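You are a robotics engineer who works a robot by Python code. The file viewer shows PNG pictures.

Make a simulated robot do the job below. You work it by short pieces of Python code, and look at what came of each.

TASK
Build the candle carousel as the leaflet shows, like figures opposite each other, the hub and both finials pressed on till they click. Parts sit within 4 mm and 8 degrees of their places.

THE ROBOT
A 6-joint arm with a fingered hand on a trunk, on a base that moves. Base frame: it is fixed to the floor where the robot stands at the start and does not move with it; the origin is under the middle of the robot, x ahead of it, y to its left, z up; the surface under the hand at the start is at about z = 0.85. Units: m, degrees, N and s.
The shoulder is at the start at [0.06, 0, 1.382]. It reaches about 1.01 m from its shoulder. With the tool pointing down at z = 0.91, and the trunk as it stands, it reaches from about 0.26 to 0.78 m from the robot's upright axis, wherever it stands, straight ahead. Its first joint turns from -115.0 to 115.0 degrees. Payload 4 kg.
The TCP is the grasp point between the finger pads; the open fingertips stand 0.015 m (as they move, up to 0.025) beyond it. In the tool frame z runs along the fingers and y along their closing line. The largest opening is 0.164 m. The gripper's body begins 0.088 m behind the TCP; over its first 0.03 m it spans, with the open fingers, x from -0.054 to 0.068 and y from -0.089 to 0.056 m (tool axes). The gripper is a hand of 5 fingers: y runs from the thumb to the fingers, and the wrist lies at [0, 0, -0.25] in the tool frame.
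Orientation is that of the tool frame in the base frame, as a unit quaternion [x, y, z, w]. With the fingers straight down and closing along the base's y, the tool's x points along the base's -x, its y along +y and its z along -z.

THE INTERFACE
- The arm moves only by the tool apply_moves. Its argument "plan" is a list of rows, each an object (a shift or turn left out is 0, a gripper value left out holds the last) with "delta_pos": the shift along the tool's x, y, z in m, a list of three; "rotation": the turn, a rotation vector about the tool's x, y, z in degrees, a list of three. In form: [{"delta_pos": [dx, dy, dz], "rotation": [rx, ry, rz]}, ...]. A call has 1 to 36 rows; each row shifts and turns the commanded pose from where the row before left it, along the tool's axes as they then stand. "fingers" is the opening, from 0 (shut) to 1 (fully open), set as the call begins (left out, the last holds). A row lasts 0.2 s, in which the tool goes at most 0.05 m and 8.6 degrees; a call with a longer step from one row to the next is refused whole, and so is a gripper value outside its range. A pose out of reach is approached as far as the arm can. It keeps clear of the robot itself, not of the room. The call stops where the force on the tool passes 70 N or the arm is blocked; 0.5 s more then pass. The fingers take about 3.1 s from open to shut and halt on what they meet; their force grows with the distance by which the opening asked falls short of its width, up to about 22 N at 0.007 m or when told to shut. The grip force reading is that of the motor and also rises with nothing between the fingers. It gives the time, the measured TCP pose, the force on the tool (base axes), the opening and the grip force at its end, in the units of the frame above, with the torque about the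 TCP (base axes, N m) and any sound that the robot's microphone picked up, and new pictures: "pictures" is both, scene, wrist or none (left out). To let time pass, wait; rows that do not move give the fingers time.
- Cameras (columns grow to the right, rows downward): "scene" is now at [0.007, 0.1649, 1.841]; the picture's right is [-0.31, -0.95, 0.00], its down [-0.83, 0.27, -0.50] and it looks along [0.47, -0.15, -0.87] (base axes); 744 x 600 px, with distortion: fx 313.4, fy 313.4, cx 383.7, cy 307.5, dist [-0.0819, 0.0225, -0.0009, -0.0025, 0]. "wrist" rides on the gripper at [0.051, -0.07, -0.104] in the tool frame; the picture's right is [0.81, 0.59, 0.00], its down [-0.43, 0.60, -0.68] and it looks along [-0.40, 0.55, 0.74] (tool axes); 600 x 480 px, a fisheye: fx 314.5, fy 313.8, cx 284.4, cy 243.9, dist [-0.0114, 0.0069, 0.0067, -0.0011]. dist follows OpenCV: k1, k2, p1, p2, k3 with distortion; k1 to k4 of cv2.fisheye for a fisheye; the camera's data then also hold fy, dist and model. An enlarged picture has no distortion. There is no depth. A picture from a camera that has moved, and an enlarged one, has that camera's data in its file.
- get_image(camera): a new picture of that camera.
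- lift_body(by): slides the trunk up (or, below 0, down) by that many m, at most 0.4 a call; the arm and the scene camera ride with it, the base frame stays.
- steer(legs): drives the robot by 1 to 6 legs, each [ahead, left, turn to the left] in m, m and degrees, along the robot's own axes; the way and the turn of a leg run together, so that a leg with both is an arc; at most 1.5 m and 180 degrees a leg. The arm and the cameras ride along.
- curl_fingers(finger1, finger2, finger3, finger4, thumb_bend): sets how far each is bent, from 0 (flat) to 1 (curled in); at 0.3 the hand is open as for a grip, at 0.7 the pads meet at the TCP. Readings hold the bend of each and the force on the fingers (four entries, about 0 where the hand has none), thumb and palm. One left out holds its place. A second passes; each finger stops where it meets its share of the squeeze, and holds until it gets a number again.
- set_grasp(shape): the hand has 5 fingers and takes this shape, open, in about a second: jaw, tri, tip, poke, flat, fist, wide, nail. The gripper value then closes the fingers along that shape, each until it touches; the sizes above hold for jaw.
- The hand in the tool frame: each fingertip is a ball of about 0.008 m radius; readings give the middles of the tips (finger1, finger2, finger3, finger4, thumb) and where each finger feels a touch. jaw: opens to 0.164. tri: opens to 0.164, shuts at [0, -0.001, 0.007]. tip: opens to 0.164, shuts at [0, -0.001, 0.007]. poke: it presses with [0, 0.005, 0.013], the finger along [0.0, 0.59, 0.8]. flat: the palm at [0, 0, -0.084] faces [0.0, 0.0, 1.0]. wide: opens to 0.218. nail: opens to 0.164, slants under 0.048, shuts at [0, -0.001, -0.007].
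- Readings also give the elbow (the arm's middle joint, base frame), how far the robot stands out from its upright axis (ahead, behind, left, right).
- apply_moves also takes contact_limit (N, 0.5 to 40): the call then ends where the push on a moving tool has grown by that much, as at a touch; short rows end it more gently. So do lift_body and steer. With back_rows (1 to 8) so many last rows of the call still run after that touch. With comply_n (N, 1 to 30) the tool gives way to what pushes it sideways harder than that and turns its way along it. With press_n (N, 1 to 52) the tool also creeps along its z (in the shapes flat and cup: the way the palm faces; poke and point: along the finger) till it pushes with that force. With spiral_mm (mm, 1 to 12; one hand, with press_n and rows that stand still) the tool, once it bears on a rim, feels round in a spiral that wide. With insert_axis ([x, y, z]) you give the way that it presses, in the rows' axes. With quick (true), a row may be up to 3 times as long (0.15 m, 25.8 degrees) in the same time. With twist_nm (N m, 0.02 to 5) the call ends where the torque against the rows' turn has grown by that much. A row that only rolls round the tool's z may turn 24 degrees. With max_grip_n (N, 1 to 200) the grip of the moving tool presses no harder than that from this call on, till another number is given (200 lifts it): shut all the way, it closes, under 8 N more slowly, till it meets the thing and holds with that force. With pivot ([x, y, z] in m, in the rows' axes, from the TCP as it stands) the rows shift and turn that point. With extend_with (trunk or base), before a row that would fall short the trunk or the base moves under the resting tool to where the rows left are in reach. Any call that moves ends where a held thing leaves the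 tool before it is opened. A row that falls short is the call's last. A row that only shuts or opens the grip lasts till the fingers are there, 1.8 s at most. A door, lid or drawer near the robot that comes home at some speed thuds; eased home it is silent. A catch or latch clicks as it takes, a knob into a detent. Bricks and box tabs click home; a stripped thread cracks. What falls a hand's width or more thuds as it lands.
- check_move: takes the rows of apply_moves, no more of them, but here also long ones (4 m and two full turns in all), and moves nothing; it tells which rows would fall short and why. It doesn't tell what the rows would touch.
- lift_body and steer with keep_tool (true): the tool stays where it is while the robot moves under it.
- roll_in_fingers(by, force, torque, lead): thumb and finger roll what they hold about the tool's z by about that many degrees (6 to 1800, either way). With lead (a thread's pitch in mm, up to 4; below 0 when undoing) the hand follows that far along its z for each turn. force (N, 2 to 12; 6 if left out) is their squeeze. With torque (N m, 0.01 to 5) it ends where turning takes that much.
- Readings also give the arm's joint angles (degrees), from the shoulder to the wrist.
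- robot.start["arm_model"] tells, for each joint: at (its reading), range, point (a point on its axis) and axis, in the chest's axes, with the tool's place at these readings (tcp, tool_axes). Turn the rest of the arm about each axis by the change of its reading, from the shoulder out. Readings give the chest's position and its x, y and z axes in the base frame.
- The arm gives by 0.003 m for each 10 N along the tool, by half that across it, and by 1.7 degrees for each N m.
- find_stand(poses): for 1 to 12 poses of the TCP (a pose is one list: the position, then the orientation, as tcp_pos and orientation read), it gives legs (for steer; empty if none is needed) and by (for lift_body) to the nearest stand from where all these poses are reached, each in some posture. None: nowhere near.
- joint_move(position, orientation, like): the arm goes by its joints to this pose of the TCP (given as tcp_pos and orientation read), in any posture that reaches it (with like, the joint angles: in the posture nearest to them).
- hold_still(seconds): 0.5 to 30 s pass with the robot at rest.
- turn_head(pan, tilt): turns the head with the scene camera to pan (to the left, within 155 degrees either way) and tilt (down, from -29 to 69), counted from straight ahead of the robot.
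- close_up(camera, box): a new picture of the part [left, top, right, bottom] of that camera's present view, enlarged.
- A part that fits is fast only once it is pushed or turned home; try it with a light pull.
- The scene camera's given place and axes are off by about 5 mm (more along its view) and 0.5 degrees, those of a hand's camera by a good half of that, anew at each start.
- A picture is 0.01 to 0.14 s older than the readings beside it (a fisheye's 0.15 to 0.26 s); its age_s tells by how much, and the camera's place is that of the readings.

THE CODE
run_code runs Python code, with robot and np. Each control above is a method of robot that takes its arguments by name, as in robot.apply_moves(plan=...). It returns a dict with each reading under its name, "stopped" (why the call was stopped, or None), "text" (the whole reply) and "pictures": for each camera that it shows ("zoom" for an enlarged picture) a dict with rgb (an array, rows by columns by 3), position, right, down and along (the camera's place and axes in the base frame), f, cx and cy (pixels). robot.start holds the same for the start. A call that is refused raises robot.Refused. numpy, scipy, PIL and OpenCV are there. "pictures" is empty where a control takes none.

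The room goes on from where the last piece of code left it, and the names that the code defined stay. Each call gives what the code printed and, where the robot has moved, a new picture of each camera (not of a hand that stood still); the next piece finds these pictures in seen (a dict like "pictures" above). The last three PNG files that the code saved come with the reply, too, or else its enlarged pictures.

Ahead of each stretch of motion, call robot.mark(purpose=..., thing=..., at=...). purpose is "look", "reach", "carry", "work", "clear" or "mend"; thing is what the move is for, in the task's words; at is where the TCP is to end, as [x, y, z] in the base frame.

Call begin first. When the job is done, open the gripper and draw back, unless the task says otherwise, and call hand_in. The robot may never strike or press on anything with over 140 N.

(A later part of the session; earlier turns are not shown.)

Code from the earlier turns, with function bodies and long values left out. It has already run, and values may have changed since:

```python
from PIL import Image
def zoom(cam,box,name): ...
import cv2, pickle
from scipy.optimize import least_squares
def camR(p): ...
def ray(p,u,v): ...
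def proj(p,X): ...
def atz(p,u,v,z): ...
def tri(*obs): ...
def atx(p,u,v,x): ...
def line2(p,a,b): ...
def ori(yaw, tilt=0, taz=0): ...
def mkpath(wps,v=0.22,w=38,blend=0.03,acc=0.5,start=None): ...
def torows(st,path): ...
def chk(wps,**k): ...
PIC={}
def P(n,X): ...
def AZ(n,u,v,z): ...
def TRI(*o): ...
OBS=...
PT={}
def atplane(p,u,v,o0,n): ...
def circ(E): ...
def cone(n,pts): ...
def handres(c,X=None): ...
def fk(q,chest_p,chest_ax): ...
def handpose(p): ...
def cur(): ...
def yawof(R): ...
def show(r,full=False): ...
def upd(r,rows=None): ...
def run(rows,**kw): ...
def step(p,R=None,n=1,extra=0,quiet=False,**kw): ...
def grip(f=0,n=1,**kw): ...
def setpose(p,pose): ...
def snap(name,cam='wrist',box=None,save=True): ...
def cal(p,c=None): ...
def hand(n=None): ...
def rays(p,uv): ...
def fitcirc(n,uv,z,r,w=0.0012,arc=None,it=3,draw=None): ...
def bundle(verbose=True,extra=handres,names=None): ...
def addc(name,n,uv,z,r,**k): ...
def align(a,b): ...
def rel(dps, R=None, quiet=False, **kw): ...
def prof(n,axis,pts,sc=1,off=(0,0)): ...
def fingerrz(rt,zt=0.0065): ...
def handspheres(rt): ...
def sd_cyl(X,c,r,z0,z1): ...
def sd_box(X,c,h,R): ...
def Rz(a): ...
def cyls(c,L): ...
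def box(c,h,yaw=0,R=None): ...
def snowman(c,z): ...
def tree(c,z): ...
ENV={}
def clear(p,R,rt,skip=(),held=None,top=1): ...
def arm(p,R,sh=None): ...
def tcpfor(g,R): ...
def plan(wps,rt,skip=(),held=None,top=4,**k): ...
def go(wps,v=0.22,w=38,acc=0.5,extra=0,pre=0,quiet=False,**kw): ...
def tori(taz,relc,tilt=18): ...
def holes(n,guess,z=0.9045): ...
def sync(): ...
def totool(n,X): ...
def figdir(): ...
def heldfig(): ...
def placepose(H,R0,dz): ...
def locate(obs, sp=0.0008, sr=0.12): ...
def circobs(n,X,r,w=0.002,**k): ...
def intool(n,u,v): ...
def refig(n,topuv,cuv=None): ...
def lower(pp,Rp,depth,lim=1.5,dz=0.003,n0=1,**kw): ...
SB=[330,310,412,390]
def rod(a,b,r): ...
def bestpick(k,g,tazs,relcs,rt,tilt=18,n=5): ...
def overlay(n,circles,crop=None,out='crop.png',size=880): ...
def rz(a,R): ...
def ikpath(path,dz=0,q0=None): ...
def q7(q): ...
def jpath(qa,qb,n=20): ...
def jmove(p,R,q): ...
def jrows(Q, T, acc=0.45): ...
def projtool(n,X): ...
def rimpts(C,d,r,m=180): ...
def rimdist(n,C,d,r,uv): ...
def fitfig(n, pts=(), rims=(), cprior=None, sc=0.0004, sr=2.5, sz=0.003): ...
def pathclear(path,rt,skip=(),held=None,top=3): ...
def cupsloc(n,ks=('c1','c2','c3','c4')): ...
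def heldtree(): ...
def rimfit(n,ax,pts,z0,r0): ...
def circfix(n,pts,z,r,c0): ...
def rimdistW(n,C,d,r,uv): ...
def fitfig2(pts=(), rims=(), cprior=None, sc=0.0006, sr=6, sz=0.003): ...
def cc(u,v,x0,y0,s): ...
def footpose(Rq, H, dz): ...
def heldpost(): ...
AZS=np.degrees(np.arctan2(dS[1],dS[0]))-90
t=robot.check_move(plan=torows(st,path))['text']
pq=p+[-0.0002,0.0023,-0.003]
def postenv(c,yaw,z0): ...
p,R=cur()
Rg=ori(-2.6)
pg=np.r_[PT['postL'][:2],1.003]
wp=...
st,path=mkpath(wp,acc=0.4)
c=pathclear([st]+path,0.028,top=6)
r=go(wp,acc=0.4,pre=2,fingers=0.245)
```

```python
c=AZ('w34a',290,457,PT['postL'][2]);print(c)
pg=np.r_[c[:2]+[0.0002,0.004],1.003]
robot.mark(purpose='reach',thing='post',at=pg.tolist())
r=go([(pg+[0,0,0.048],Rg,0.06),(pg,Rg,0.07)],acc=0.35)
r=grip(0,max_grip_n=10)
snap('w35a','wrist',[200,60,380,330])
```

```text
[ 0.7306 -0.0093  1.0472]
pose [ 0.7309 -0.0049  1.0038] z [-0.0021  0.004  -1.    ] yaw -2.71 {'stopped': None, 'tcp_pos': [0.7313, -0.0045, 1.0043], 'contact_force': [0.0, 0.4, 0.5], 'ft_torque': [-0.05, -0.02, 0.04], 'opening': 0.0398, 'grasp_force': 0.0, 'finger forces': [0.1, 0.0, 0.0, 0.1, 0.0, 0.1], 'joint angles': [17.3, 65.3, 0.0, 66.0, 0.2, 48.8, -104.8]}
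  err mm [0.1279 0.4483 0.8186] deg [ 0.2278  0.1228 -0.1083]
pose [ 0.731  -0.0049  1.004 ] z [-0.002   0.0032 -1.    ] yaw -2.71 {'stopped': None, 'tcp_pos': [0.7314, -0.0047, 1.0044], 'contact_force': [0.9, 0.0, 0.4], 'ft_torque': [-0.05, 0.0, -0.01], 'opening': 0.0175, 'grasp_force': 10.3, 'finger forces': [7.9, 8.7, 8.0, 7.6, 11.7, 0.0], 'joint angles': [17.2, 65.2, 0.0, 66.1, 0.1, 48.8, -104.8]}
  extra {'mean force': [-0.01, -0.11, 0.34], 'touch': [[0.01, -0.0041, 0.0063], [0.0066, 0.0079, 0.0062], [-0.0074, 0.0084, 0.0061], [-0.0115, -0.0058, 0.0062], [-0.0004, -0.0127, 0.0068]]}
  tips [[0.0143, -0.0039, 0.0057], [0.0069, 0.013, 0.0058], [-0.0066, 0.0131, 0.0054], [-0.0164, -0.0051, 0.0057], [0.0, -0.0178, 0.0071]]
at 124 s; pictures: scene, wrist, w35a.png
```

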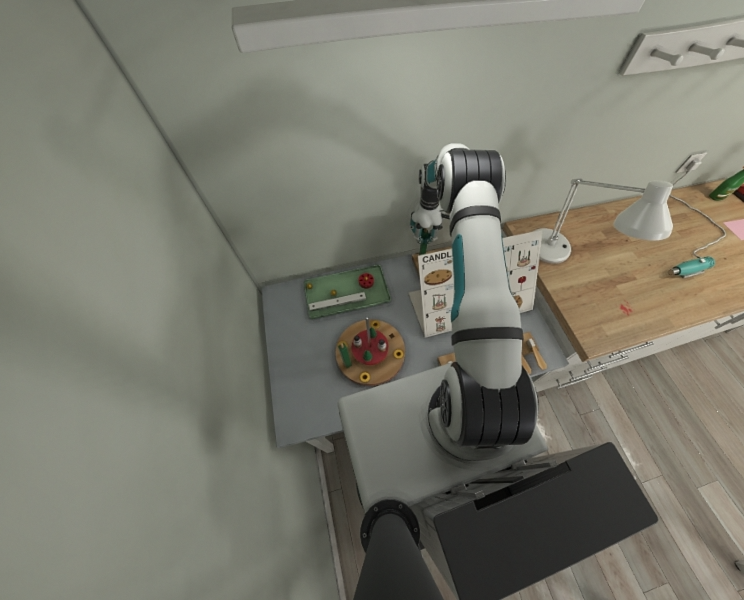

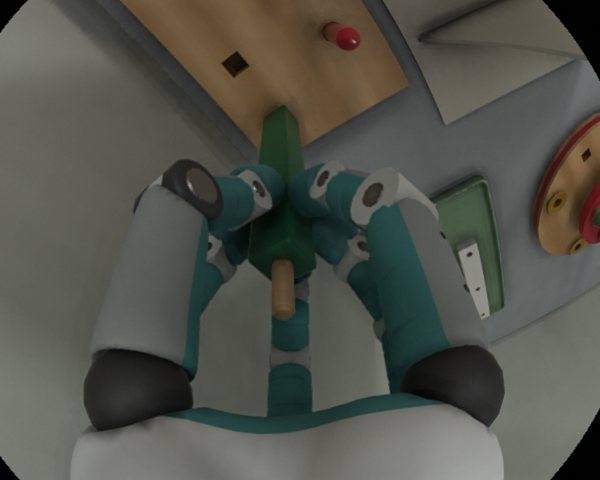

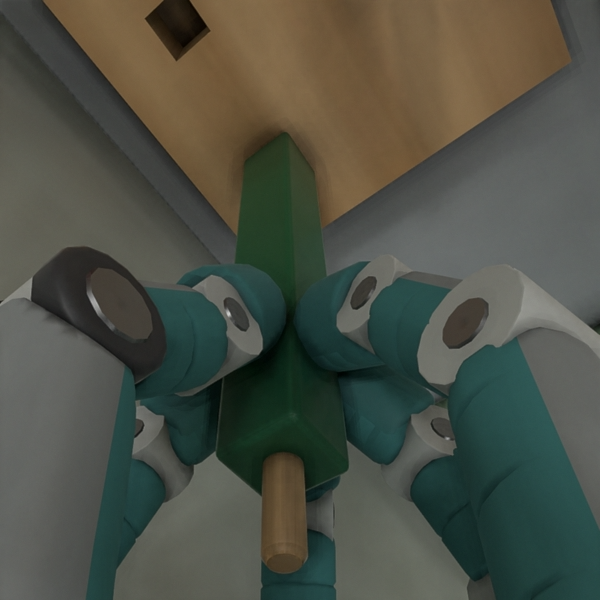

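```python
ENV.pop('postL')
p,R=cur();pp=np.r_[PT['s1'][:2],1.035]
robot.mark(purpose='carry',thing='post',at=pp.tolist())
r=go([(p+[0,0,0.04],R,0.06),(p+[-0.01,0.02,0.06],R,0.08)],acc=0.35)
snap('w36a','wrist',[200,60,380,330])
```

```text
pose [0.7209 0.0154 1.0652] z [-0.0026  0.0027 -1.    ] yaw -2.64 {'stopped': None, 'tcp_pos': [0.7202, 0.0162, 1.0657], 'contact_force': [-0.2, 0.0, 0.6], 'ft_torque': [0.01, -0.01, -0.02], 'opening': 0.0174, 'grasp_force': 9.8, 'finger forces': [8.5, 9.4, 8.5, 8.3, 13.2, 0.1], 'joint angles': [15.8, 56.2, 0.0, 73.6, 0.2, 50.3, -103.4]}
  extra {'touch': [[0.0094, -0.0049, 0.0054], [0.0079, 0.0076, 0.0067], [-0.008, 0.0069, 0.0061], [-0.0106, -0.0049, 0.0064], [0.0005, -0.0133, 0.0073]]}
  err mm [-0.031   0.259   1.1334] deg [-0.0272  0.0326  0.0656]
at 126 s; pictures: scene, wrist, w36a.png
```

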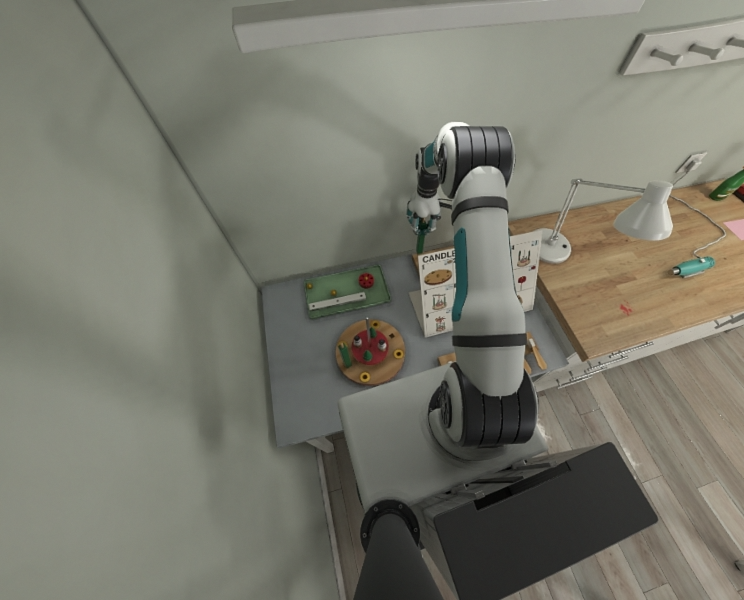

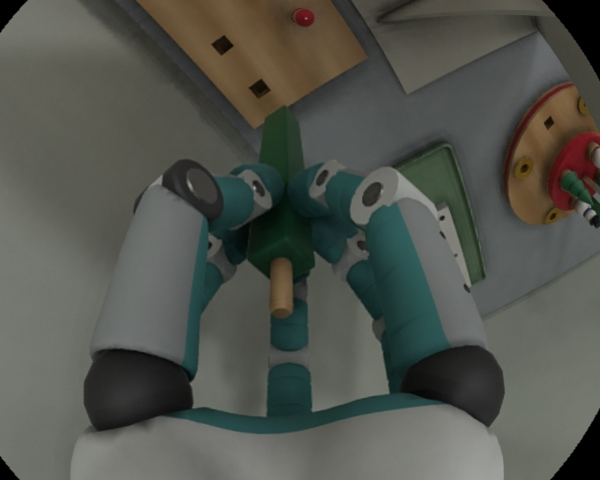

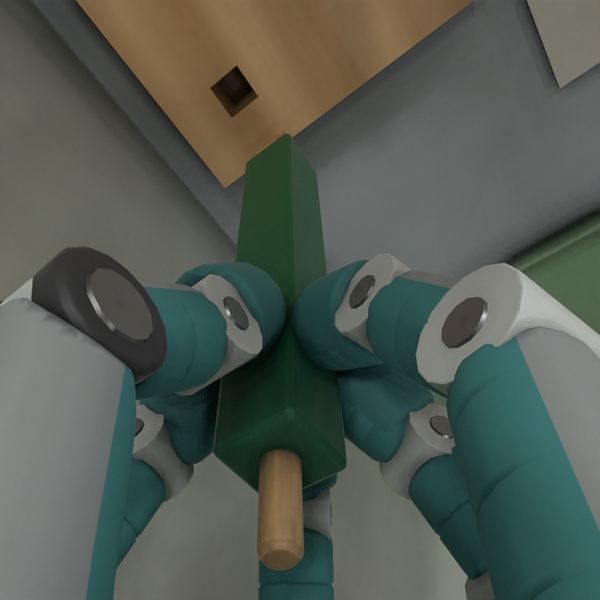

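```python
def heldpost():return np.array([[0,-0.002,z,0.0135 if z<0.12 else 0.0095,9] for z in np.arange(-0.01,0.14,0.01)])
p,R=cur();Rp=ori(AZS);pp=np.r_[PT['s1'][:2]+Rz(AZS)[:2,1]*0.002,1.031]
wp=[([0.69,0.13,1.07],ori(2),0.2),([0.60,0.215,1.065],ori(12),0.22),(pp+[0.03,0.002,0.018],Rp,0.18),(pp,Rp,0.07)]
st,path=mkpath(wp,acc=0.45);c=pathclear([st]+path,0.018,held=heldpost(),top=6);assert min(c.values())>6
t=robot.check_move(plan=torows(st,path))['text'];assert t.startswith('every')
r=go(wp,acc=0.45)
snap('w37a','wrist',[200,60,380,330]);snap('w37b','wrist',[120,0,480,300],save=False)
snap('s37a','scene',SB,save=False);snap('s37b','scene',[376,322,400,344]);snap('w37d','wrist',[258,82,308,132])
```

```text
clearance [(5.5, 'base', 9, 14), (17.3, 'platform', 9, 14), (26.5, 'wall', 5, 0), (27.5, 'table', 9, 14), (36.2, 'leafback', 0, 3), (36.6, 'shaft', 1, 11)]
Traceback (most recent call last):
  File "code99", line 5, in <module>
    st,path=mkpath(wp,acc=0.45);c=pathclear([st]+path,0.018,held=heldpost(),top=6);assert min(c.values())>6
                                                                                          ^^^^^^^^^^^^^^^^^
AssertionError
at 126 s; pictures: none, as the robot has not moved
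```

```python
t=robot.check_move(plan=torows(st,path))['text'];assert t.startswith('every')
r=go(wp,acc=0.45)
snap('w37b','wrist',[120,0,480,300],save=False);snap('s37a','scene',SB,save=False)
snap('w37a','wrist',[200,60,380,330]);snap('s37b','scene',[376,322,400,344]);snap('w37d','wrist',[258,82,308,132])
```

```text
pose [0.4595 0.2083 1.0301] z [-0.0041 -0.0016 -1.    ] yaw 17.65 {'stopped': None, 'tcp_pos': [0.4596, 0.2084, 1.0308], 'contact_force': [-0.2, 0.9, 0.3], 'ft_torque': [0.01, 0.02, 0.01], 'opening': 0.0178, 'grasp_force': 10.1, 'finger forces': [9.0, 9.1, 7.5, 9.3, 13.6, 0.1], 'joint angles': [-2.3, 32.0, 0.0, 132.4, 0.0, 15.8, -105.6]}
  extra {'touch': [[0.0086, -0.0047, 0.0056], [0.008, 0.0071, 0.0072], [-0.0076, 0.0068, 0.0058], [-0.012, -0.0059, 0.0062], [0.0001, -0.013, 0.0069]]}
  err mm [ 1.4008 -0.0667 -0.9419] deg [-0.0903  0.2364 -0.2621]
at 130 s; pictures: scene, wrist, w37a.png, s37b.png, w37d.png
```

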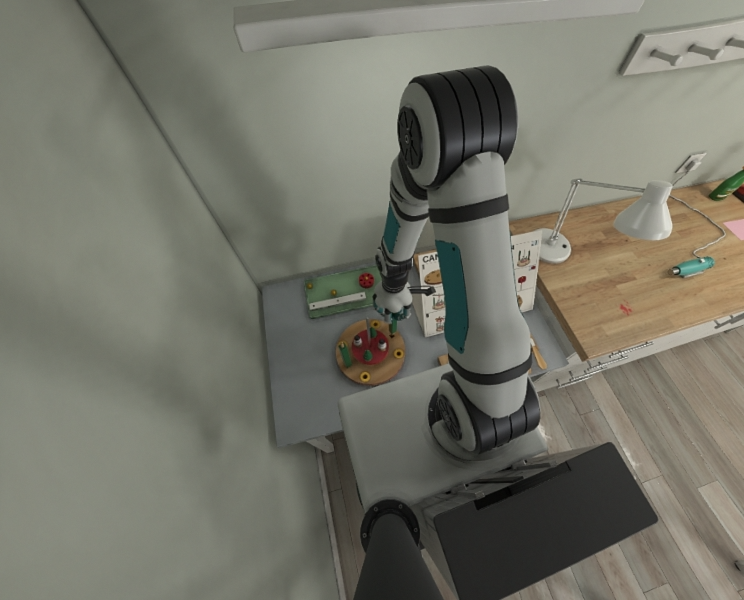

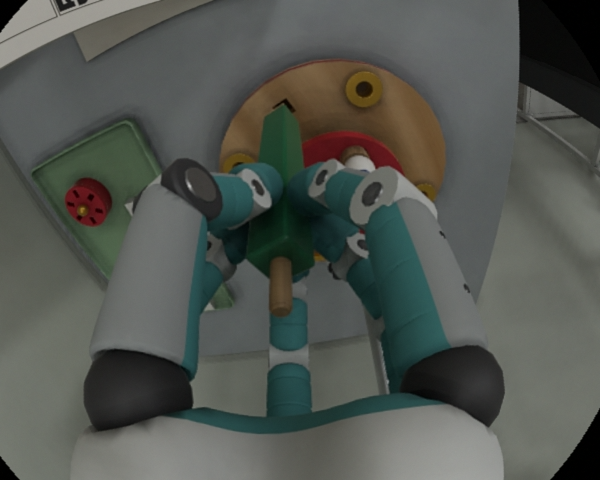

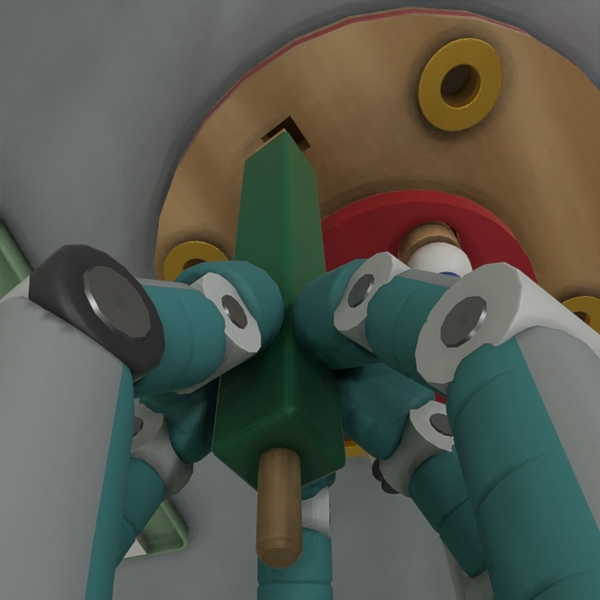

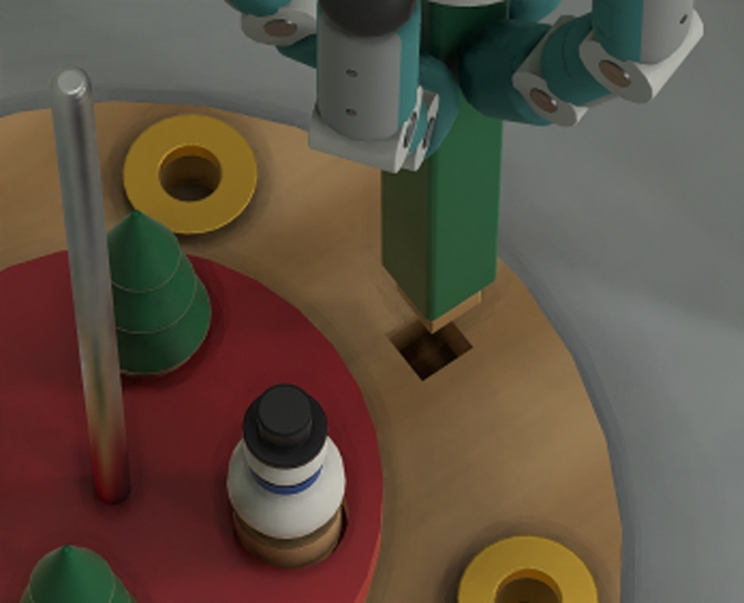

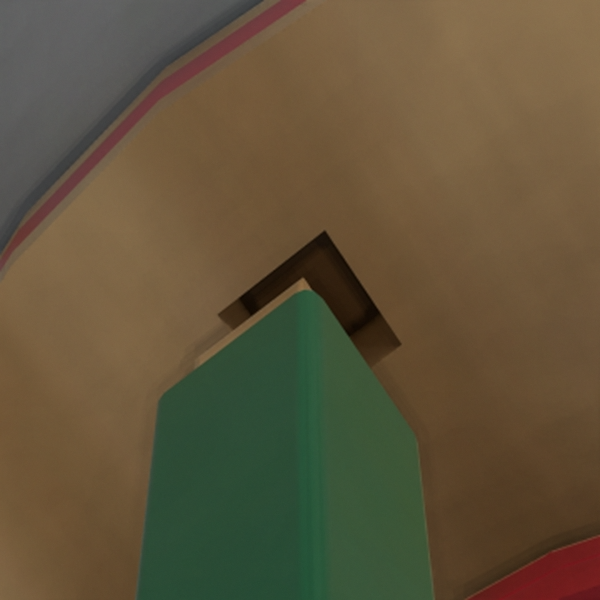

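```python
def corners(c,w,yaw,z):return [np.r_[c[:2]+(Rz(yaw)@[sx*w/2,sy*w/2,0])[:2],z] for sx,sy in[(-1,-1),(1,-1),(1,1),(-1,1)]]
K=corners(PT['s1'],0.0146,AZS,0.8715)
locate([circobs('w37a',PT['c4'],.0075,w=0.0015),('w37d',K[0],325,231),('w37d',K[1],218,315),('w37d',K[3],402,344)])
locate([('s37b',K[0],473,347),('s37b',K[3],423,380),('s37b',K[2],388,338),circobs('s37b',PT['c1'],.0074,w=0.001)],sr=0.05)
t=TRI(('s37b',481,298),('w37d',303,278));print(t)
for z in(t[0][2],0.886):
    a=[AZ('s37b',481,298,z),AZ('s37b',432,333,z),AZ('w37d',303,278,z),AZ('w37d',194,362,z)];k=corners(np.zeros(2),0.0126,AZS,0)
    ctrs=[a[0]-k[0],a[1]-k[3],a[2]-k[0],a[3]-k[1]];print(z,np.array(ctrs)[:,:2]-PT['s1'][:2],np.degrees(np.arctan2(*(a[3]-a[2])[[1,0]])))
```

```text
w37a [460.1  85.8] [0.3895 0.2057 0.8765] 7.42 0.89
locate ('wrist', 59) [-0.41  0.45  0.14] [0.05 0.04 0.01] res mm [0.04 0.04 0.1  0.1 ]
   s37b [189.9 173.2] [0.5156 0.2471 0.8762] 7.44 1.0
locate ('scene', 59) [ 0.1   0.11 -0.16] [ 0.01 -0.   -0.  ] res mm [0.1  0.21 0.95 0.29]
(array([0.4561, 0.1951, 0.8926]), [0.0002, 0.0002])
0.8925508896399338 [[ 0.0016 -0.0033]
 [ 0.0006 -0.0018]
 [ 0.0013 -0.0035]
 [ 0.0026 -0.0032]] 17.492013406801597
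0.886 [[ 0.0044 -0.0045]
 [ 0.0034 -0.0029]
 [ 0.0018 -0.0017]
 [ 0.0036 -0.0012]] 17.492013406801682
at 130 s; pictures: none, as the robot has not moved
```

```python
def crop(n,b,out='crop.png',size=900,marks=()):
    im=PIC[n]['rgb'][b[1]:b[3],b[0]:b[2]];s=size/(b[2]-b[0]);im=cv2.resize(im,None,fx=s,fy=s,interpolation=cv2.INTER_CUBIC)
    for X,col in marks:
        for u in np.atleast_2d(P(n,np.array(X))):cv2.circle(im,(int(round((u[0]-b[0]+.5)*s-.5)),int(round((u[1]-b[1]+.5)*s-.5))),2,col,-1)
    Image.fromarray(im).save(out);return s
c=PT['s1'][:2]+[0.002,-0.002]
mk=[(K,(255,255,0)),(corners(c,.0126,AZS,.8866),(0,255,255)),(corners(c,.0185,AZS,.9026),(255,0,255))]
crop('s37b',[370,240,520,390],marks=mk);crop('w37d',[140,210,440,460],out='crop2.png',marks=mk)
```

```text
at 130 s; pictures: crop.png, crop2.png
```

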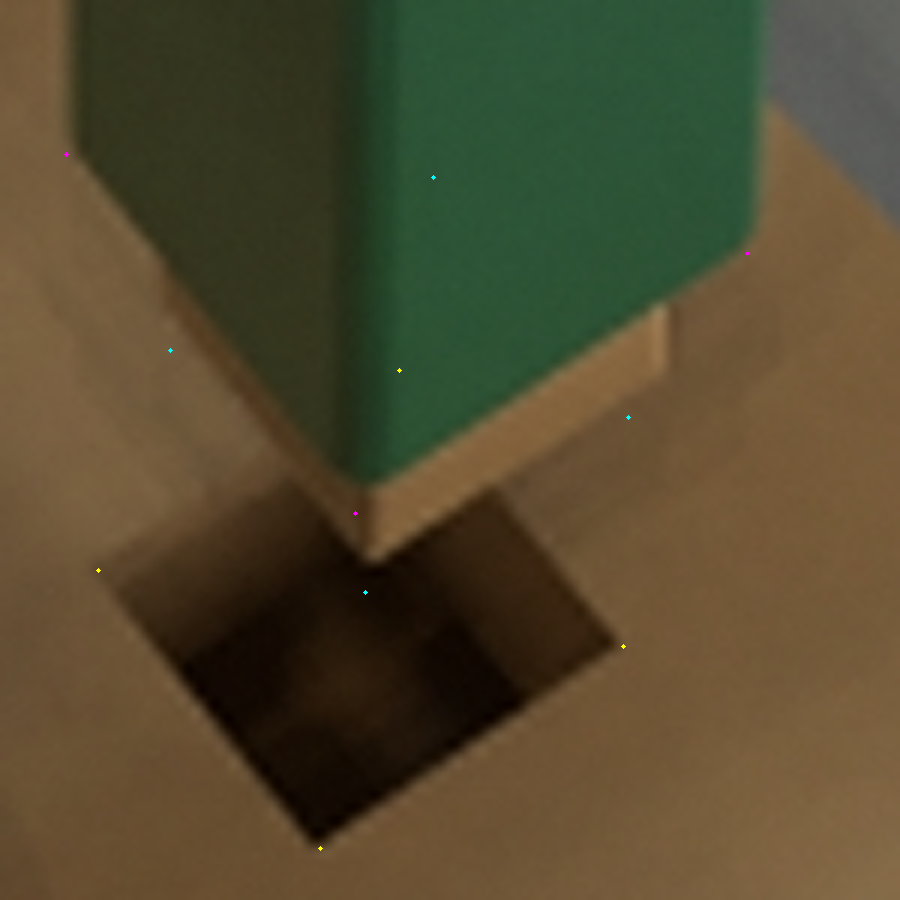

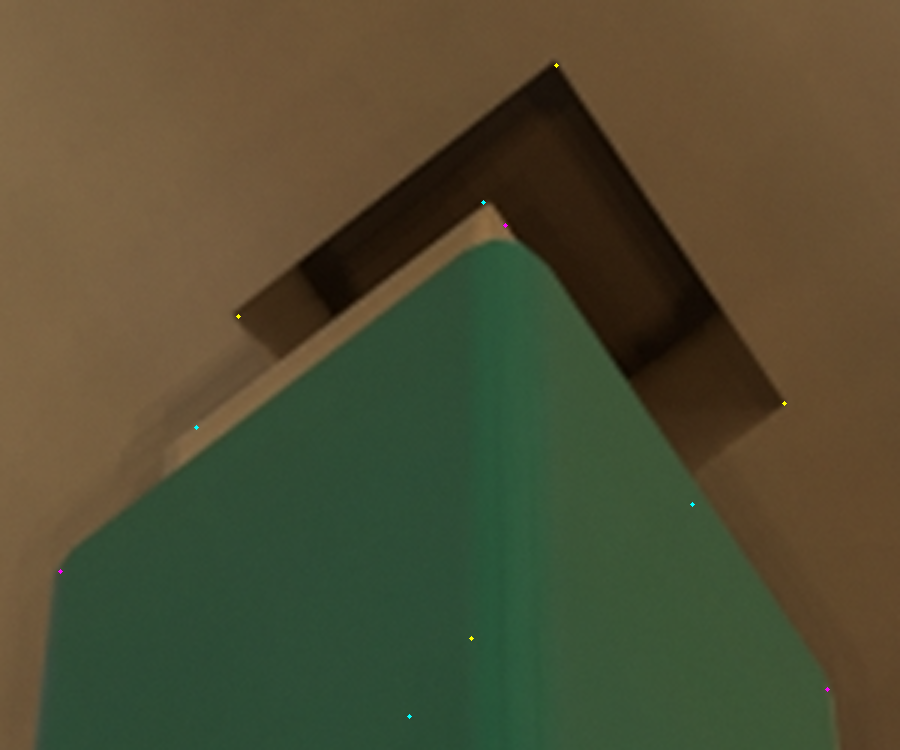

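```python
def ucrop(b,s,*uv):return [(b[0]+(u+.5)/s-.5,b[1]+(v+.5)/s-.5) for u,v in uv]
def fitsq(obs,x0,yaw):
    def f(x):
        K=corners(x[:2],x[3],yaw,x[2]);out=[]
        for n,i,uv in obs:
            o,d=ray(cal(n),*uv);w=K[i]-o;out+=list((w-d*(w@d))/0.0002)
        return out
    s=least_squares(f,x0,x_scale=.001);print('square',s.x,'rms',np.round(np.sqrt(np.mean(s.fun**2))*0.2,2));return s.x
a=ucrop((370,240),6,(622,645),(319,848),(97,566));b=ucrop((140,210),3,(557,61),(233,315),(786,403))
sk=fitsq([('s37b',0,a[0]),('s37b',3,a[1]),('s37b',2,a[2]),('w37d',0,b[0]),('w37d',1,b[1]),('w37d',3,b[2])],np.r_[PT['s1'],.0146],AZS)
a=ucrop((370,240),6,(668,376),(373,566),(163,297));b=ucrop((140,210),3,(490,201),(165,447))
tn=fitsq([('s37b',0,a[0]),('s37b',3,a[1]),('s37b',2,a[2]),('w37d',0,b[0]),('w37d',1,b[1])],np.r_[PT['s1'][:2],.888,.0136],AZS)
print((sk-tn)*1000, 'peg top',AZ('w37a',279,557,1.0301+0.0425),hand()[0])
```

```text
square [0.4588 0.2064 0.8715 0.0147] rms 0.04
square [0.4605 0.204  0.8909 0.0139] rms 0.07
[ -1.7851   2.4531 -19.3219   0.839 ] peg top [0.4625 0.2083 1.0726] [0.459  0.2088 1.0302]
at 130 s; pictures: none, as the robot has not moved
```

```python
sync();p,R=cur()
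pq=p+[-0.0018,0.00245,-0.010]
robot.mark(purpose='carry',thing='post',at=(pq-[0,0,0.021]).tolist())
r=lower(pq,R,0.027,lim=3,dz=0.003,n0=3)
snap('s38b','scene',[376,322,400,344]);snap('w38d','wrist',[258,82,308,132])
```

```text
pose [0.4577 0.2106 0.9998] z [-0.0048 -0.0018 -1.    ] yaw 17.67 {'stopped': "stopped in row 11: the force on the tool changed by as much as was asked; the commanded pose now lies on the row's line, as far along as the tool got", 'tcp_pos': [0.458, 0.2106, 0.9994], 'contact_force': [-0.5, 0.2, 0.3], 'ft_torque': [-0.03, -0.01, -0.03], 'opening': 0.0178, 'grasp_force': 10.0, 'finger forces': [9.7, 8.2, 7.1, 10.1, 14.2, 0.0], 'joint angles': [-2.8, 37.2, 0.0, 131.2, 0.0, 11.8, -105.0]}
  extra {'touch': [[0.0086, -0.0057, 0.006], [0.0083, 0.0072, 0.007], [-0.0084, 0.0069, 0.0064], [-0.0109, -0.0064, 0.0059], [-0.0006, -0.0131, 0.0065]], 'stopped in row 11': "the force on the tool changed by as much as was asked; the commanded pose now lies on the row's line, as far along as the tool got"}
  sank mm [  0.5218  -0.6651 -20.4682]
at 132 s; pictures: scene, wrist, s38b.png, w38d.png
```

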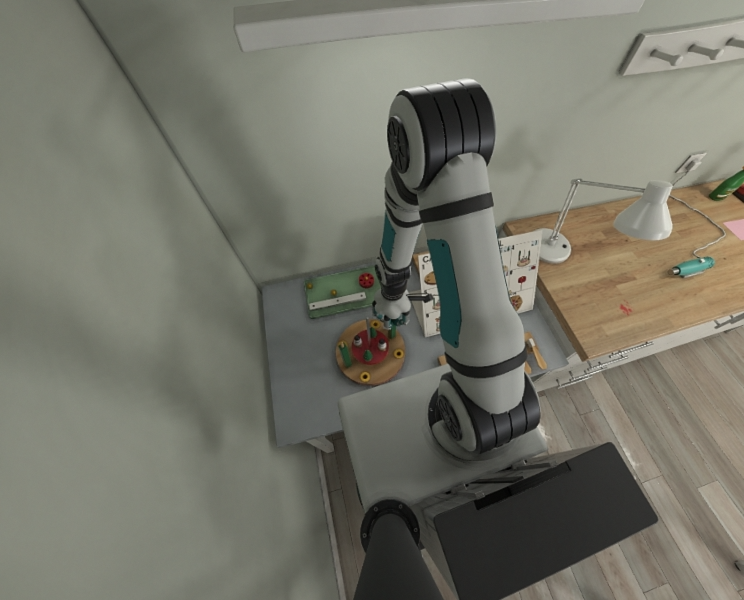

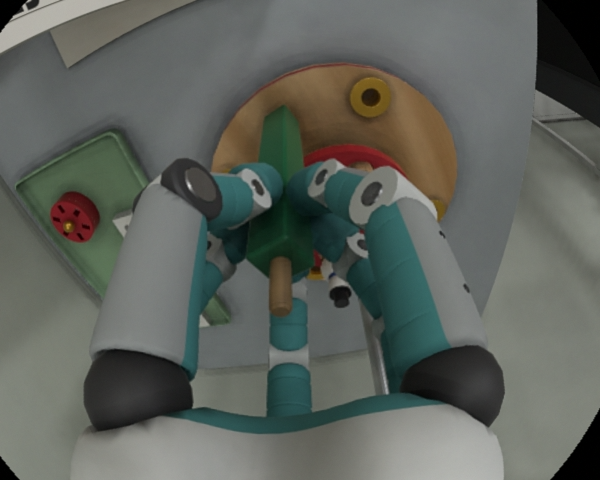

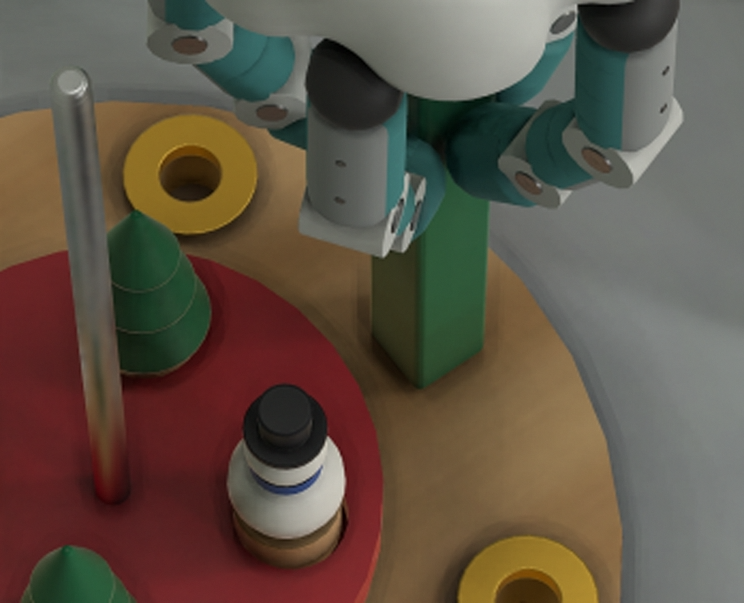

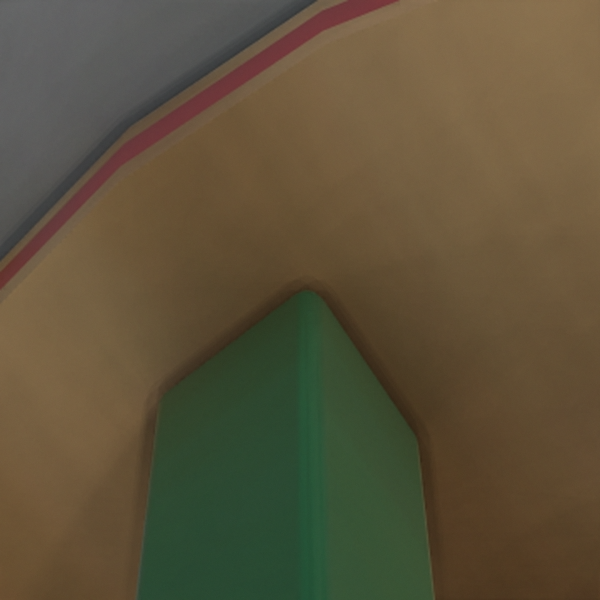

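```python
ENV['post1']=postenv(PT['s1']+[0.001,0.002,0],AZS,0.872)
dB=PT['beamh1']-PT['beamh3'];AZB=np.degrees(np.arctan2(dB[1],dB[0]));eb=np.r_[dB[:2]/np.linalg.norm(dB[:2]),0];print(AZB,np.linalg.norm(dB))
p,R=cur();Rg=ori(AZB-180);pg=np.r_[(PT['beamh2']+eb*0.005)[:2],0.869]
wp=[(p+[0,-0.001,0.068],R,0.11),([0.55,0.25,1.07],ori(-25),0.2),(pg+[-0.01,-0.01,0.12],Rg,0.2),(pg+[0,0,0.075],Rg,0.12)]
st,path=mkpath(wp,acc=0.4,w=42);c=pathclear([st]+path,0.028,top=6);assert min(c.values())>1.5
robot.mark(purpose='reach',thing='beam',at=path[-1][0].tolist())
r=go(wp,acc=0.4,w=42,pre=2,fingers=0.245)
r=upd(robot.set_grasp(shape='tri'),[]);show(r);print(r['fingertips'],r['bend'])
snap('s39a','scene',SB)
snap('w39a','wrist',[60,20,560,300])
```

```text
86.32810565258717 0.17629432130754155
clearance [(6.4, 'post1', 3, 2), (16.8, 'shaft', 1, 5), (33.6, 'figB', 2, 0), (34.2, 'figC', 1, 0), (55.6, 'fin2', 1, 21), (63.0, 'beam', 0, 21)]
pose [0.6541 0.3536 0.9445] z [ 0.002   0.0009 -1.    ] yaw -93.31 {'stopped': None, 'tcp_pos': [0.6546, 0.3538, 0.9453], 'contact_force': [0.1, 0.9, -0.3], 'ft_torque': [0.03, -0.01, -0.02], 'opening': 0.0416, 'grasp_force': 0.0, 'finger forces': [0.1, 0.0, 0.1, 0.0, 0.0, 0.0], 'joint angles': [-16.0, 61.6, 0.0, 85.7, 0.1, 32.4, 19.1]}
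  err mm [-0.4573  0.1322  0.463 ] deg [ 0.0535 -0.113   0.3659]
pose [0.6541 0.3535 0.9445] z [ 0.0021  0.001  -1.    ] yaw -93.3 {'stopped': None, 'tcp_pos': [0.6546, 0.3537, 0.9454], 'contact_force': [0.7, 0.0, -0.4], 'ft_torque': [-0.01, 0.01, -0.02], 'opening': 0.1592, 'grasp_force': 0.0, 'finger forces': [0.0, 0.0, 0.0, 0.0, 0.1, 0.0], 'joint angles': [-15.9, 61.5, 0.0, 85.8, 0.2, 32.4, 19.0]}
[[0.1055, -0.0336, -0.0044], [0.0521, 0.0717, 0.0083], [-0.0523, 0.0706, 0.0075], [-0.1035, -0.0335, -0.0032], [0.0001, -0.0895, 0.008]] [0.13, 0.31, 0.31, 0.14, 0.31]
at 139 s; pictures: scene, wrist, s39a.png, w39a.png
```

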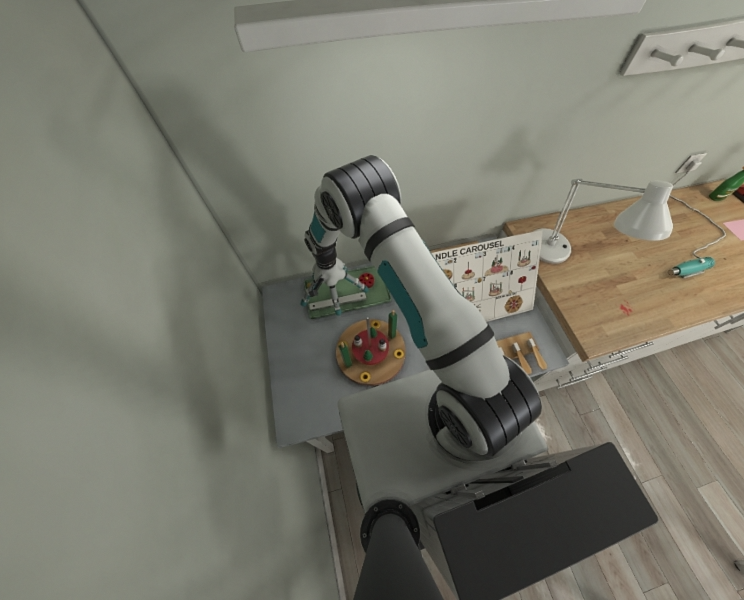

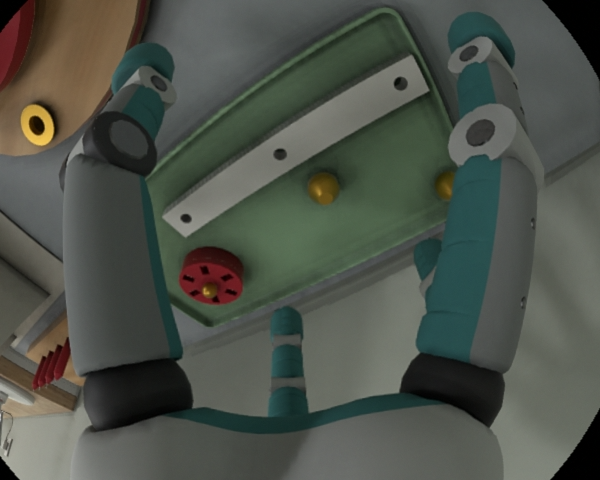

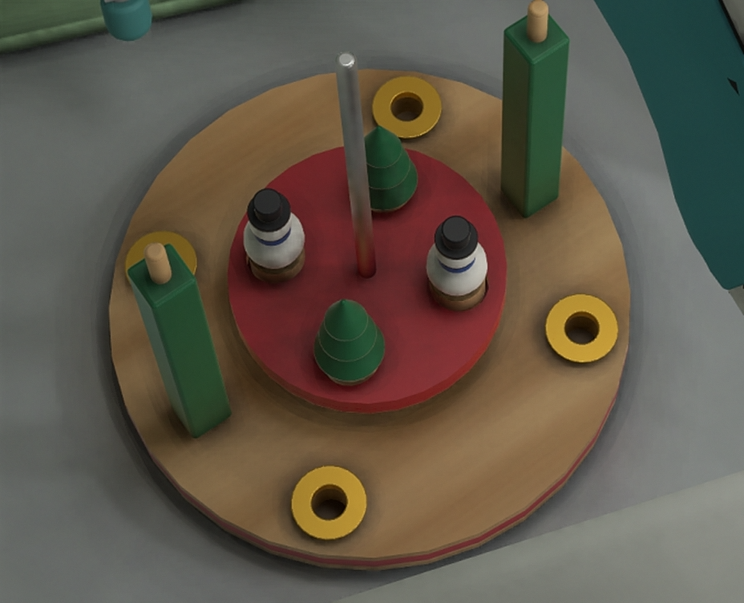

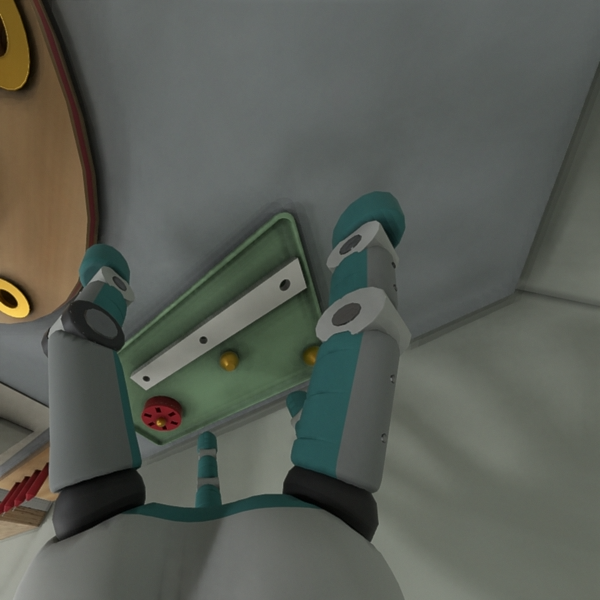

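```python
snap('w39b','wrist',[150,160,330,320]);snap('w39c','wrist',[260,40,460,220]);snap('w39d','wrist',[172,238,252,318])
```

```text
at 139 s; pictures: w39b.png, w39c.png, w39d.png
```

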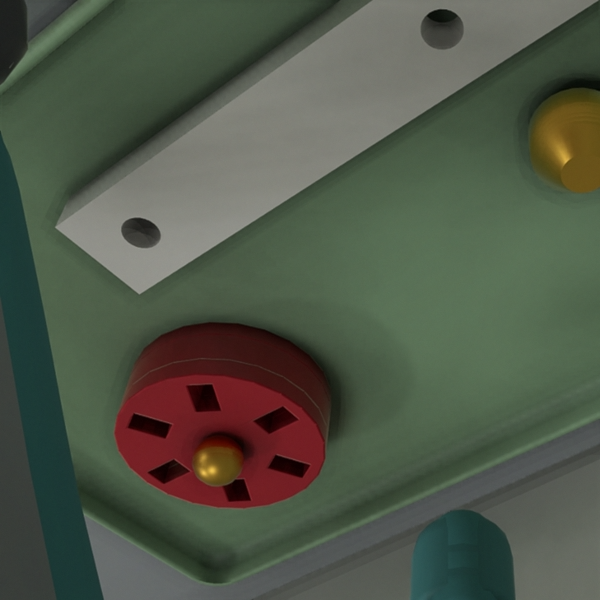

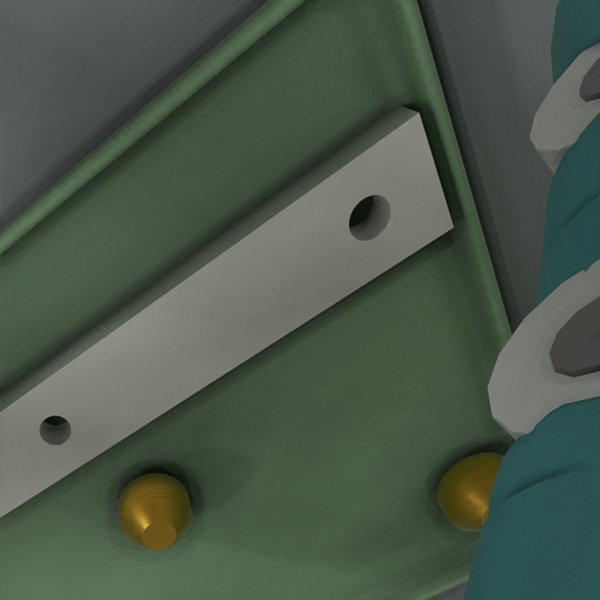

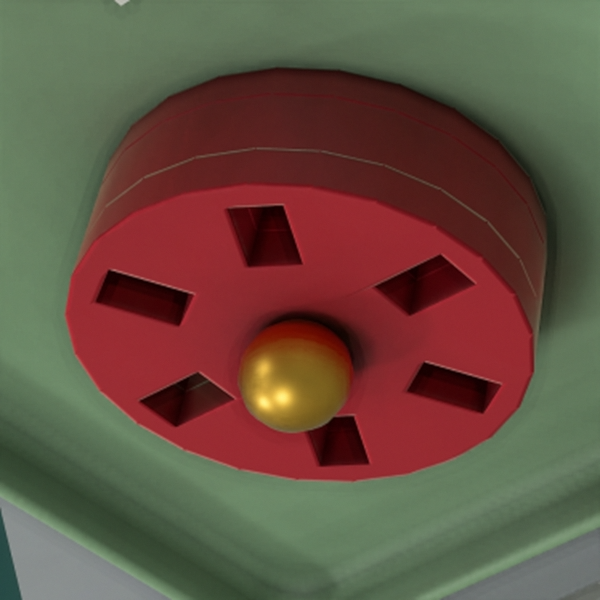

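```python
for a in[('beamh1','w39c',(369,217)),('beamh2','w39b',(441,29)),('beamh3','w39b',(141,233))]: addc(*a,.866,.0044,w=0.001)
OBS['fin2top'].append(('w39c',158,535));OBS['hubball'].append(('w39d',295,377))
OBS['slotA']=[('w39d',285,205),('w19c',339,390)];del OBS['slotA']
OBS['bc1']=[('w39b',55,228),('w19c',217,114),('w13d',58,147)];OBS['bc2']=[('w39b',140,294),('w19c',303,261),('w13d',224,245)]
OBS['bc3']=[('w39c',419,112),('w13c',585,43)];OBS['bc4']=[('w39c',454,227),('w15c',503,92)]
bundle(verbose=['beamh1','beamh2','beamh3','bc1','bc2','bc3','bc4','fin2top','hubball'])
print('width',np.linalg.norm(PT['bc1']-PT['bc2']),'len',np.linalg.norm(PT['bc2']-PT['bc4']))
o,d=ray(cal('w39c'),406,106);c=PT['bc3'];t=((c-o)[:2]@d[:2])/(d[:2]@d[:2]);print('bottom corner',o+d*t)
o,d=ray(cal('w13c'),572,33);t=((c-o)[:2]@d[:2])/(d[:2]@d[:2]);print('bottom corner',o+d*t)
hz=[]
for z in(0.872,0.874,0.876):
    S=np.array([[AZ('w39d',u,v,z) for u,v in q] for q in[[(226,208),(285,205),(302,264),(247,267)],[(375,287),(442,254),(476,284),(411,314)],[(424,363),(502,384),(483,412),(407,391)],[(108,269),(196,294),(179,325),(93,301)]]])
    C=S.mean(1);print(z,(C[2]+C[3])/2,np.linalg.norm(C[2]-C[3])/2,np.linalg.norm(S-np.roll(S,1,1),axis=2).round(4).tolist(),np.degrees(np.arctan2(*(C-(C[2]+C[3])/2)[:,[1,0]].T)))
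```

```text
beamh1 w39c [369.3 217.8] [0.6594 0.4365 0.866 ] r 4.53 q 1.0
beamh2 w39b [441.7  29.2] [0.6538 0.3487 0.866 ] r 4.33 q 1.0
beamh3 w39b [140.5 232.6] [0.6481 0.2609 0.866 ] r 4.51 q 0.99
wrist [-2.49 -0.63  0.02] [-0.    0.24  0.17] sd [0.19 0.54 0.58] [0.08 0.06 0.06]
scene [-3.12  1.71  3.62] [-0.02 -0.45  0.14] sd [1.85 2.27 1.45] [0.12 0.1  0.07]
beamh1 [0.6598 0.4365 0.8658] [0.3 0.1 0.4 0.1 0.1 0.1] sd [0.6 0.5 1.2]
beamh2 [0.6542 0.3485 0.8653] [0.4 0.2 0.4 0.1 0.3 0.4 0.1 0.1 0. ] sd [0.5 0.4 0.9]
beamh3 [0.6485 0.2605 0.8656] [0.5 0.3 0.3 0.3 0.4 0.  0.1 0.1] sd [0.5 0.4 0.8]
hubball [0.7076 0.224  0.8789] [0.2 0.1 0.3 0.5 0.  0.3 0.1] sd [0.5 0.5 0.8]
fin2top [0.6957 0.3535 0.8739] [0.2 0.8 0.2 0.2 0.2 0. ] sd [0.6 0.4 0.9]
bc1 [0.6347 0.2465 0.8658] [0.1 0.2 0.1] sd [0.5 0.6 1. ]
bc2 [0.6607 0.2448 0.8655] [0.1 0.1 0. ] sd [0.5 0.6 1. ]
bc3 [0.6482 0.4526 0.8647] [0.1 0.1] sd [2.1 1.7 6.9]
bc4 [0.6736 0.4507 0.8663] [0.1 0.1] sd [1.8 1.  4.2]
width 0.025980847623052743 len 0.2063634270260198
bottom corner [0.648  0.4529 0.8569]
bottom corner [0.6482 0.4526 0.8552]
0.872 [0.7088 0.2223 0.872 ] 0.0202416296936366 [[0.0105, 0.0071, 0.0105, 0.0068], [0.0064, 0.0108, 0.0066, 0.0104], [0.0064, 0.0105, 0.0066, 0.0104], [0.0067, 0.0109, 0.0067, 0.0108]] [ 144.2867   83.904    24.2184 -155.7816]
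0.874 [0.7074 0.2244 0.874 ] 0.02001148483153364 [[0.0104, 0.007, 0.0104, 0.0067], [0.0063, 0.0107, 0.0065, 0.0102], [0.0063, 0.0104, 0.0065, 0.0103], [0.0066, 0.0107, 0.0067, 0.0106]] [ 144.2867   83.904    24.2184 -155.7816]
0.876 [0.706  0.2265 0.876 ] 0.01978133996943063 [[0.0103, 0.0069, 0.0102, 0.0066], [0.0062, 0.0105, 0.0064, 0.0101], [0.0062, 0.0102, 0.0064, 0.0101], [0.0066, 0.0106, 0.0066, 0.0105]] [ 144.2867   83.904    24.2184 -155.7816]
at 139 s; pictures: none, as the robot has not moved
```

```python
sync()
dB=PT['beamh1']-PT['beamh3'];AZB=np.degrees(np.arctan2(dB[1],dB[0]));eb=np.r_[dB[:2]/np.linalg.norm(dB[:2]),0];nb=np.array([eb[1],-eb[0],0])
Rg=ori(AZB-180);pg=np.r_[(PT['beamh2']+eb*0.0072+nb*0.002)[:2],0.884]
robot.mark(purpose='reach',thing='beam',at=[pg[0],pg[1],0.871])
r=go([(pg+[0,0,0.035],Rg,0.018),(pg,Rg,0.035)],acc=0.3,fingers=0.25);print(r['fingertips'])
r=lower(pg-[0,0,0.004],Rg,0.013,lim=2,dz=0.002);print(r['fingertips'],r.get('touch'))
snap('w40a','wrist',[180,110,400,330])
```

```text
pose [0.6571 0.356  0.8837] z [ 0.0019  0.0009 -1.    ] yaw -93.87 {'stopped': None, 'tcp_pos': [0.6575, 0.3556, 0.8832], 'contact_force': [-0.3, 0.1, 0.5], 'ft_torque': [-0.03, 0.02, -0.02], 'opening': 0.0416, 'grasp_force': 0.1, 'finger forces': [0.1, 0.1, 0.1, 0.0, 0.1, 0.0], 'joint angles': [-16.1, 70.2, 0.0, 79.2, 0.1, 30.3, 19.7]}
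  err mm [ 0.3547  0.4164 -0.2594] deg [ 0.0518 -0.1113 -0.1956]
[[0.1124, -0.0358, -0.0102], [0.0159, 0.0232, 0.0061], [-0.0169, 0.0223, 0.0062], [-0.1118, -0.0359, -0.0096], [-0.0007, -0.0295, 0.0069]]
pose [0.6568 0.357  0.8694] z [ 0.0003  0.0013 -1.    ] yaw -93.86 {'stopped': "stopped in row 8: the force on the tool changed by as much as was asked; the commanded pose now lies on the row's line, as far along as the tool got", 'tcp_pos': [0.6569, 0.3571, 0.87], 'contact_force': [0.2, -0.3, 0.1], 'ft_torque': [0.02, 0.01, 0.03], 'opening': 0.0425, 'grasp_force': 0.0, 'finger forces': [0.0, 0.0, 0.0, 0.0, 0.4, 0.0], 'joint angles': [-16.2, 72.2, 0.0, 77.8, 0.1, 29.8, 19.8]}
  extra {'touch': [None, None, None, None, [0.0006, -0.03, 0.0162]], 'stopped in row 8': "the force on the tool changed by as much as was asked; the commanded pose now lies on the row's line, as far along as the tool got"}
  sank mm [  0.0983   1.425  -10.5655]
[[0.1128, -0.0361, -0.0111], [0.0172, 0.0224, 0.0053], [-0.0169, 0.0223, 0.0062], [-0.1118, -0.0359, -0.0096], [-0.0001, -0.029, 0.0061]] [None, None, None, None, [0.0006, -0.03, 0.0162]]
at 145 s; pictures: scene, wrist, w40a.png
```

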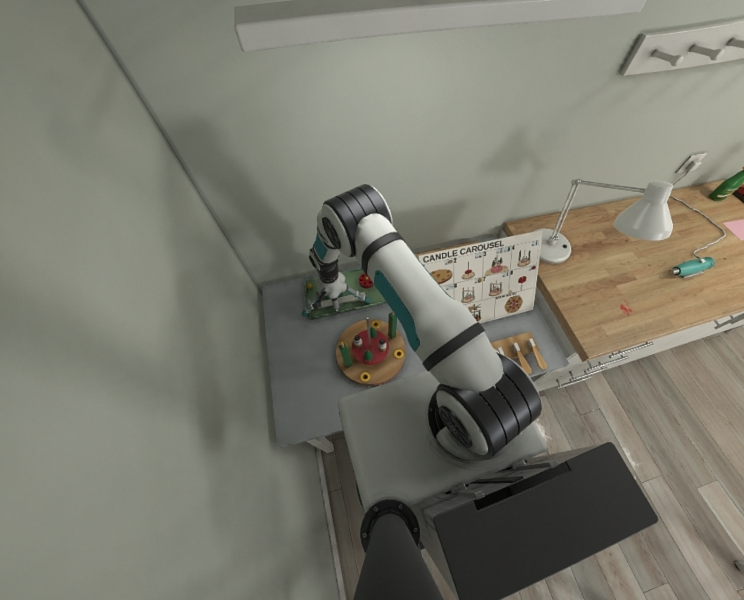

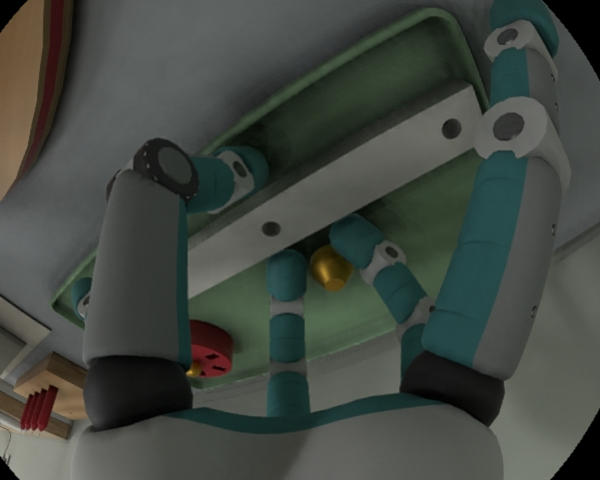

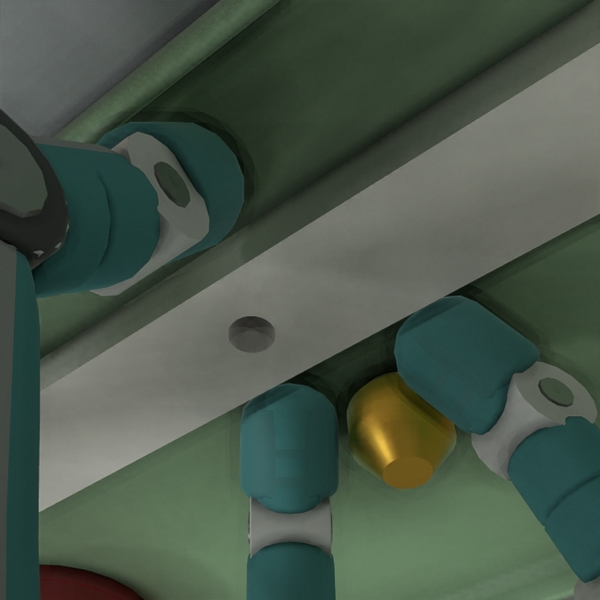

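```python
r=grip(0,max_grip_n=10)
snap('w41a','wrist',[180,110,400,330])
p,R=cur()
robot.mark(purpose='carry',thing='beam',at=[0.434,0.297,1.11])
r=go([(p+[0,0,0.03],R,0.06)],acc=0.3)
snap('w42a','wrist',[180,110,400,330]);snap('s42a','scene',[295,265,385,330])
```

```text
pose [0.6567 0.357  0.8694] z [ 0.0011  0.0012 -1.    ] yaw -93.86 {'stopped': None, 'tcp_pos': [0.6568, 0.3571, 0.8699], 'contact_force': [1.0, -0.3, 0.5], 'ft_torque': [0.0, 0.01, 0.02], 'opening': 0.0267, 'grasp_force': 10.8, 'finger forces': [0.1, 4.5, 4.4, 0.1, 9.5, 0.1], 'joint angles': [-16.2, 72.2, 0.0, 77.8, 0.1, 29.7, 19.8]}
  extra {'mean force': [-0.27, 0.13, 0.63], 'touch': [None, [0.0105, 0.0118, 0.0065], [-0.0105, 0.0118, 0.0052], None, [-0.0006, -0.0156, 0.0072]]}
  tips [[0.1051, -0.0339, -0.0039], [0.0116, 0.0173, 0.0059], [-0.0109, 0.0168, 0.0051], [-0.1054, -0.0339, -0.0045], [0.0005, -0.0187, 0.006]]
pose [0.6565 0.3562 0.8993] z [ 0.0015  0.0011 -1.    ] yaw -93.85 {'stopped': None, 'tcp_pos': [0.6571, 0.3549, 0.8997], 'contact_force': [0.8, -0.1, 0.1], 'ft_torque': [-0.01, -0.03, -0.02], 'opening': 0.0266, 'grasp_force': 10.1, 'finger forces': [0.1, 5.7, 5.1, 0.1, 11.0, 0.0], 'joint angles': [-16.1, 68.0, 0.0, 81.1, 0.1, 30.7, 19.7]}
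  extra {'touch': [None, [0.0112, 0.0114, 0.0061], [-0.0108, 0.0108, 0.0057], None, [-0.0003, -0.0159, 0.0063]]}
  err mm [-0.1936 -0.821  -0.0268] deg [-0.0082 -0.0208  0.0089]
at 148 s; pictures: scene, wrist, w41a.png, w42a.png, s42a.png
```

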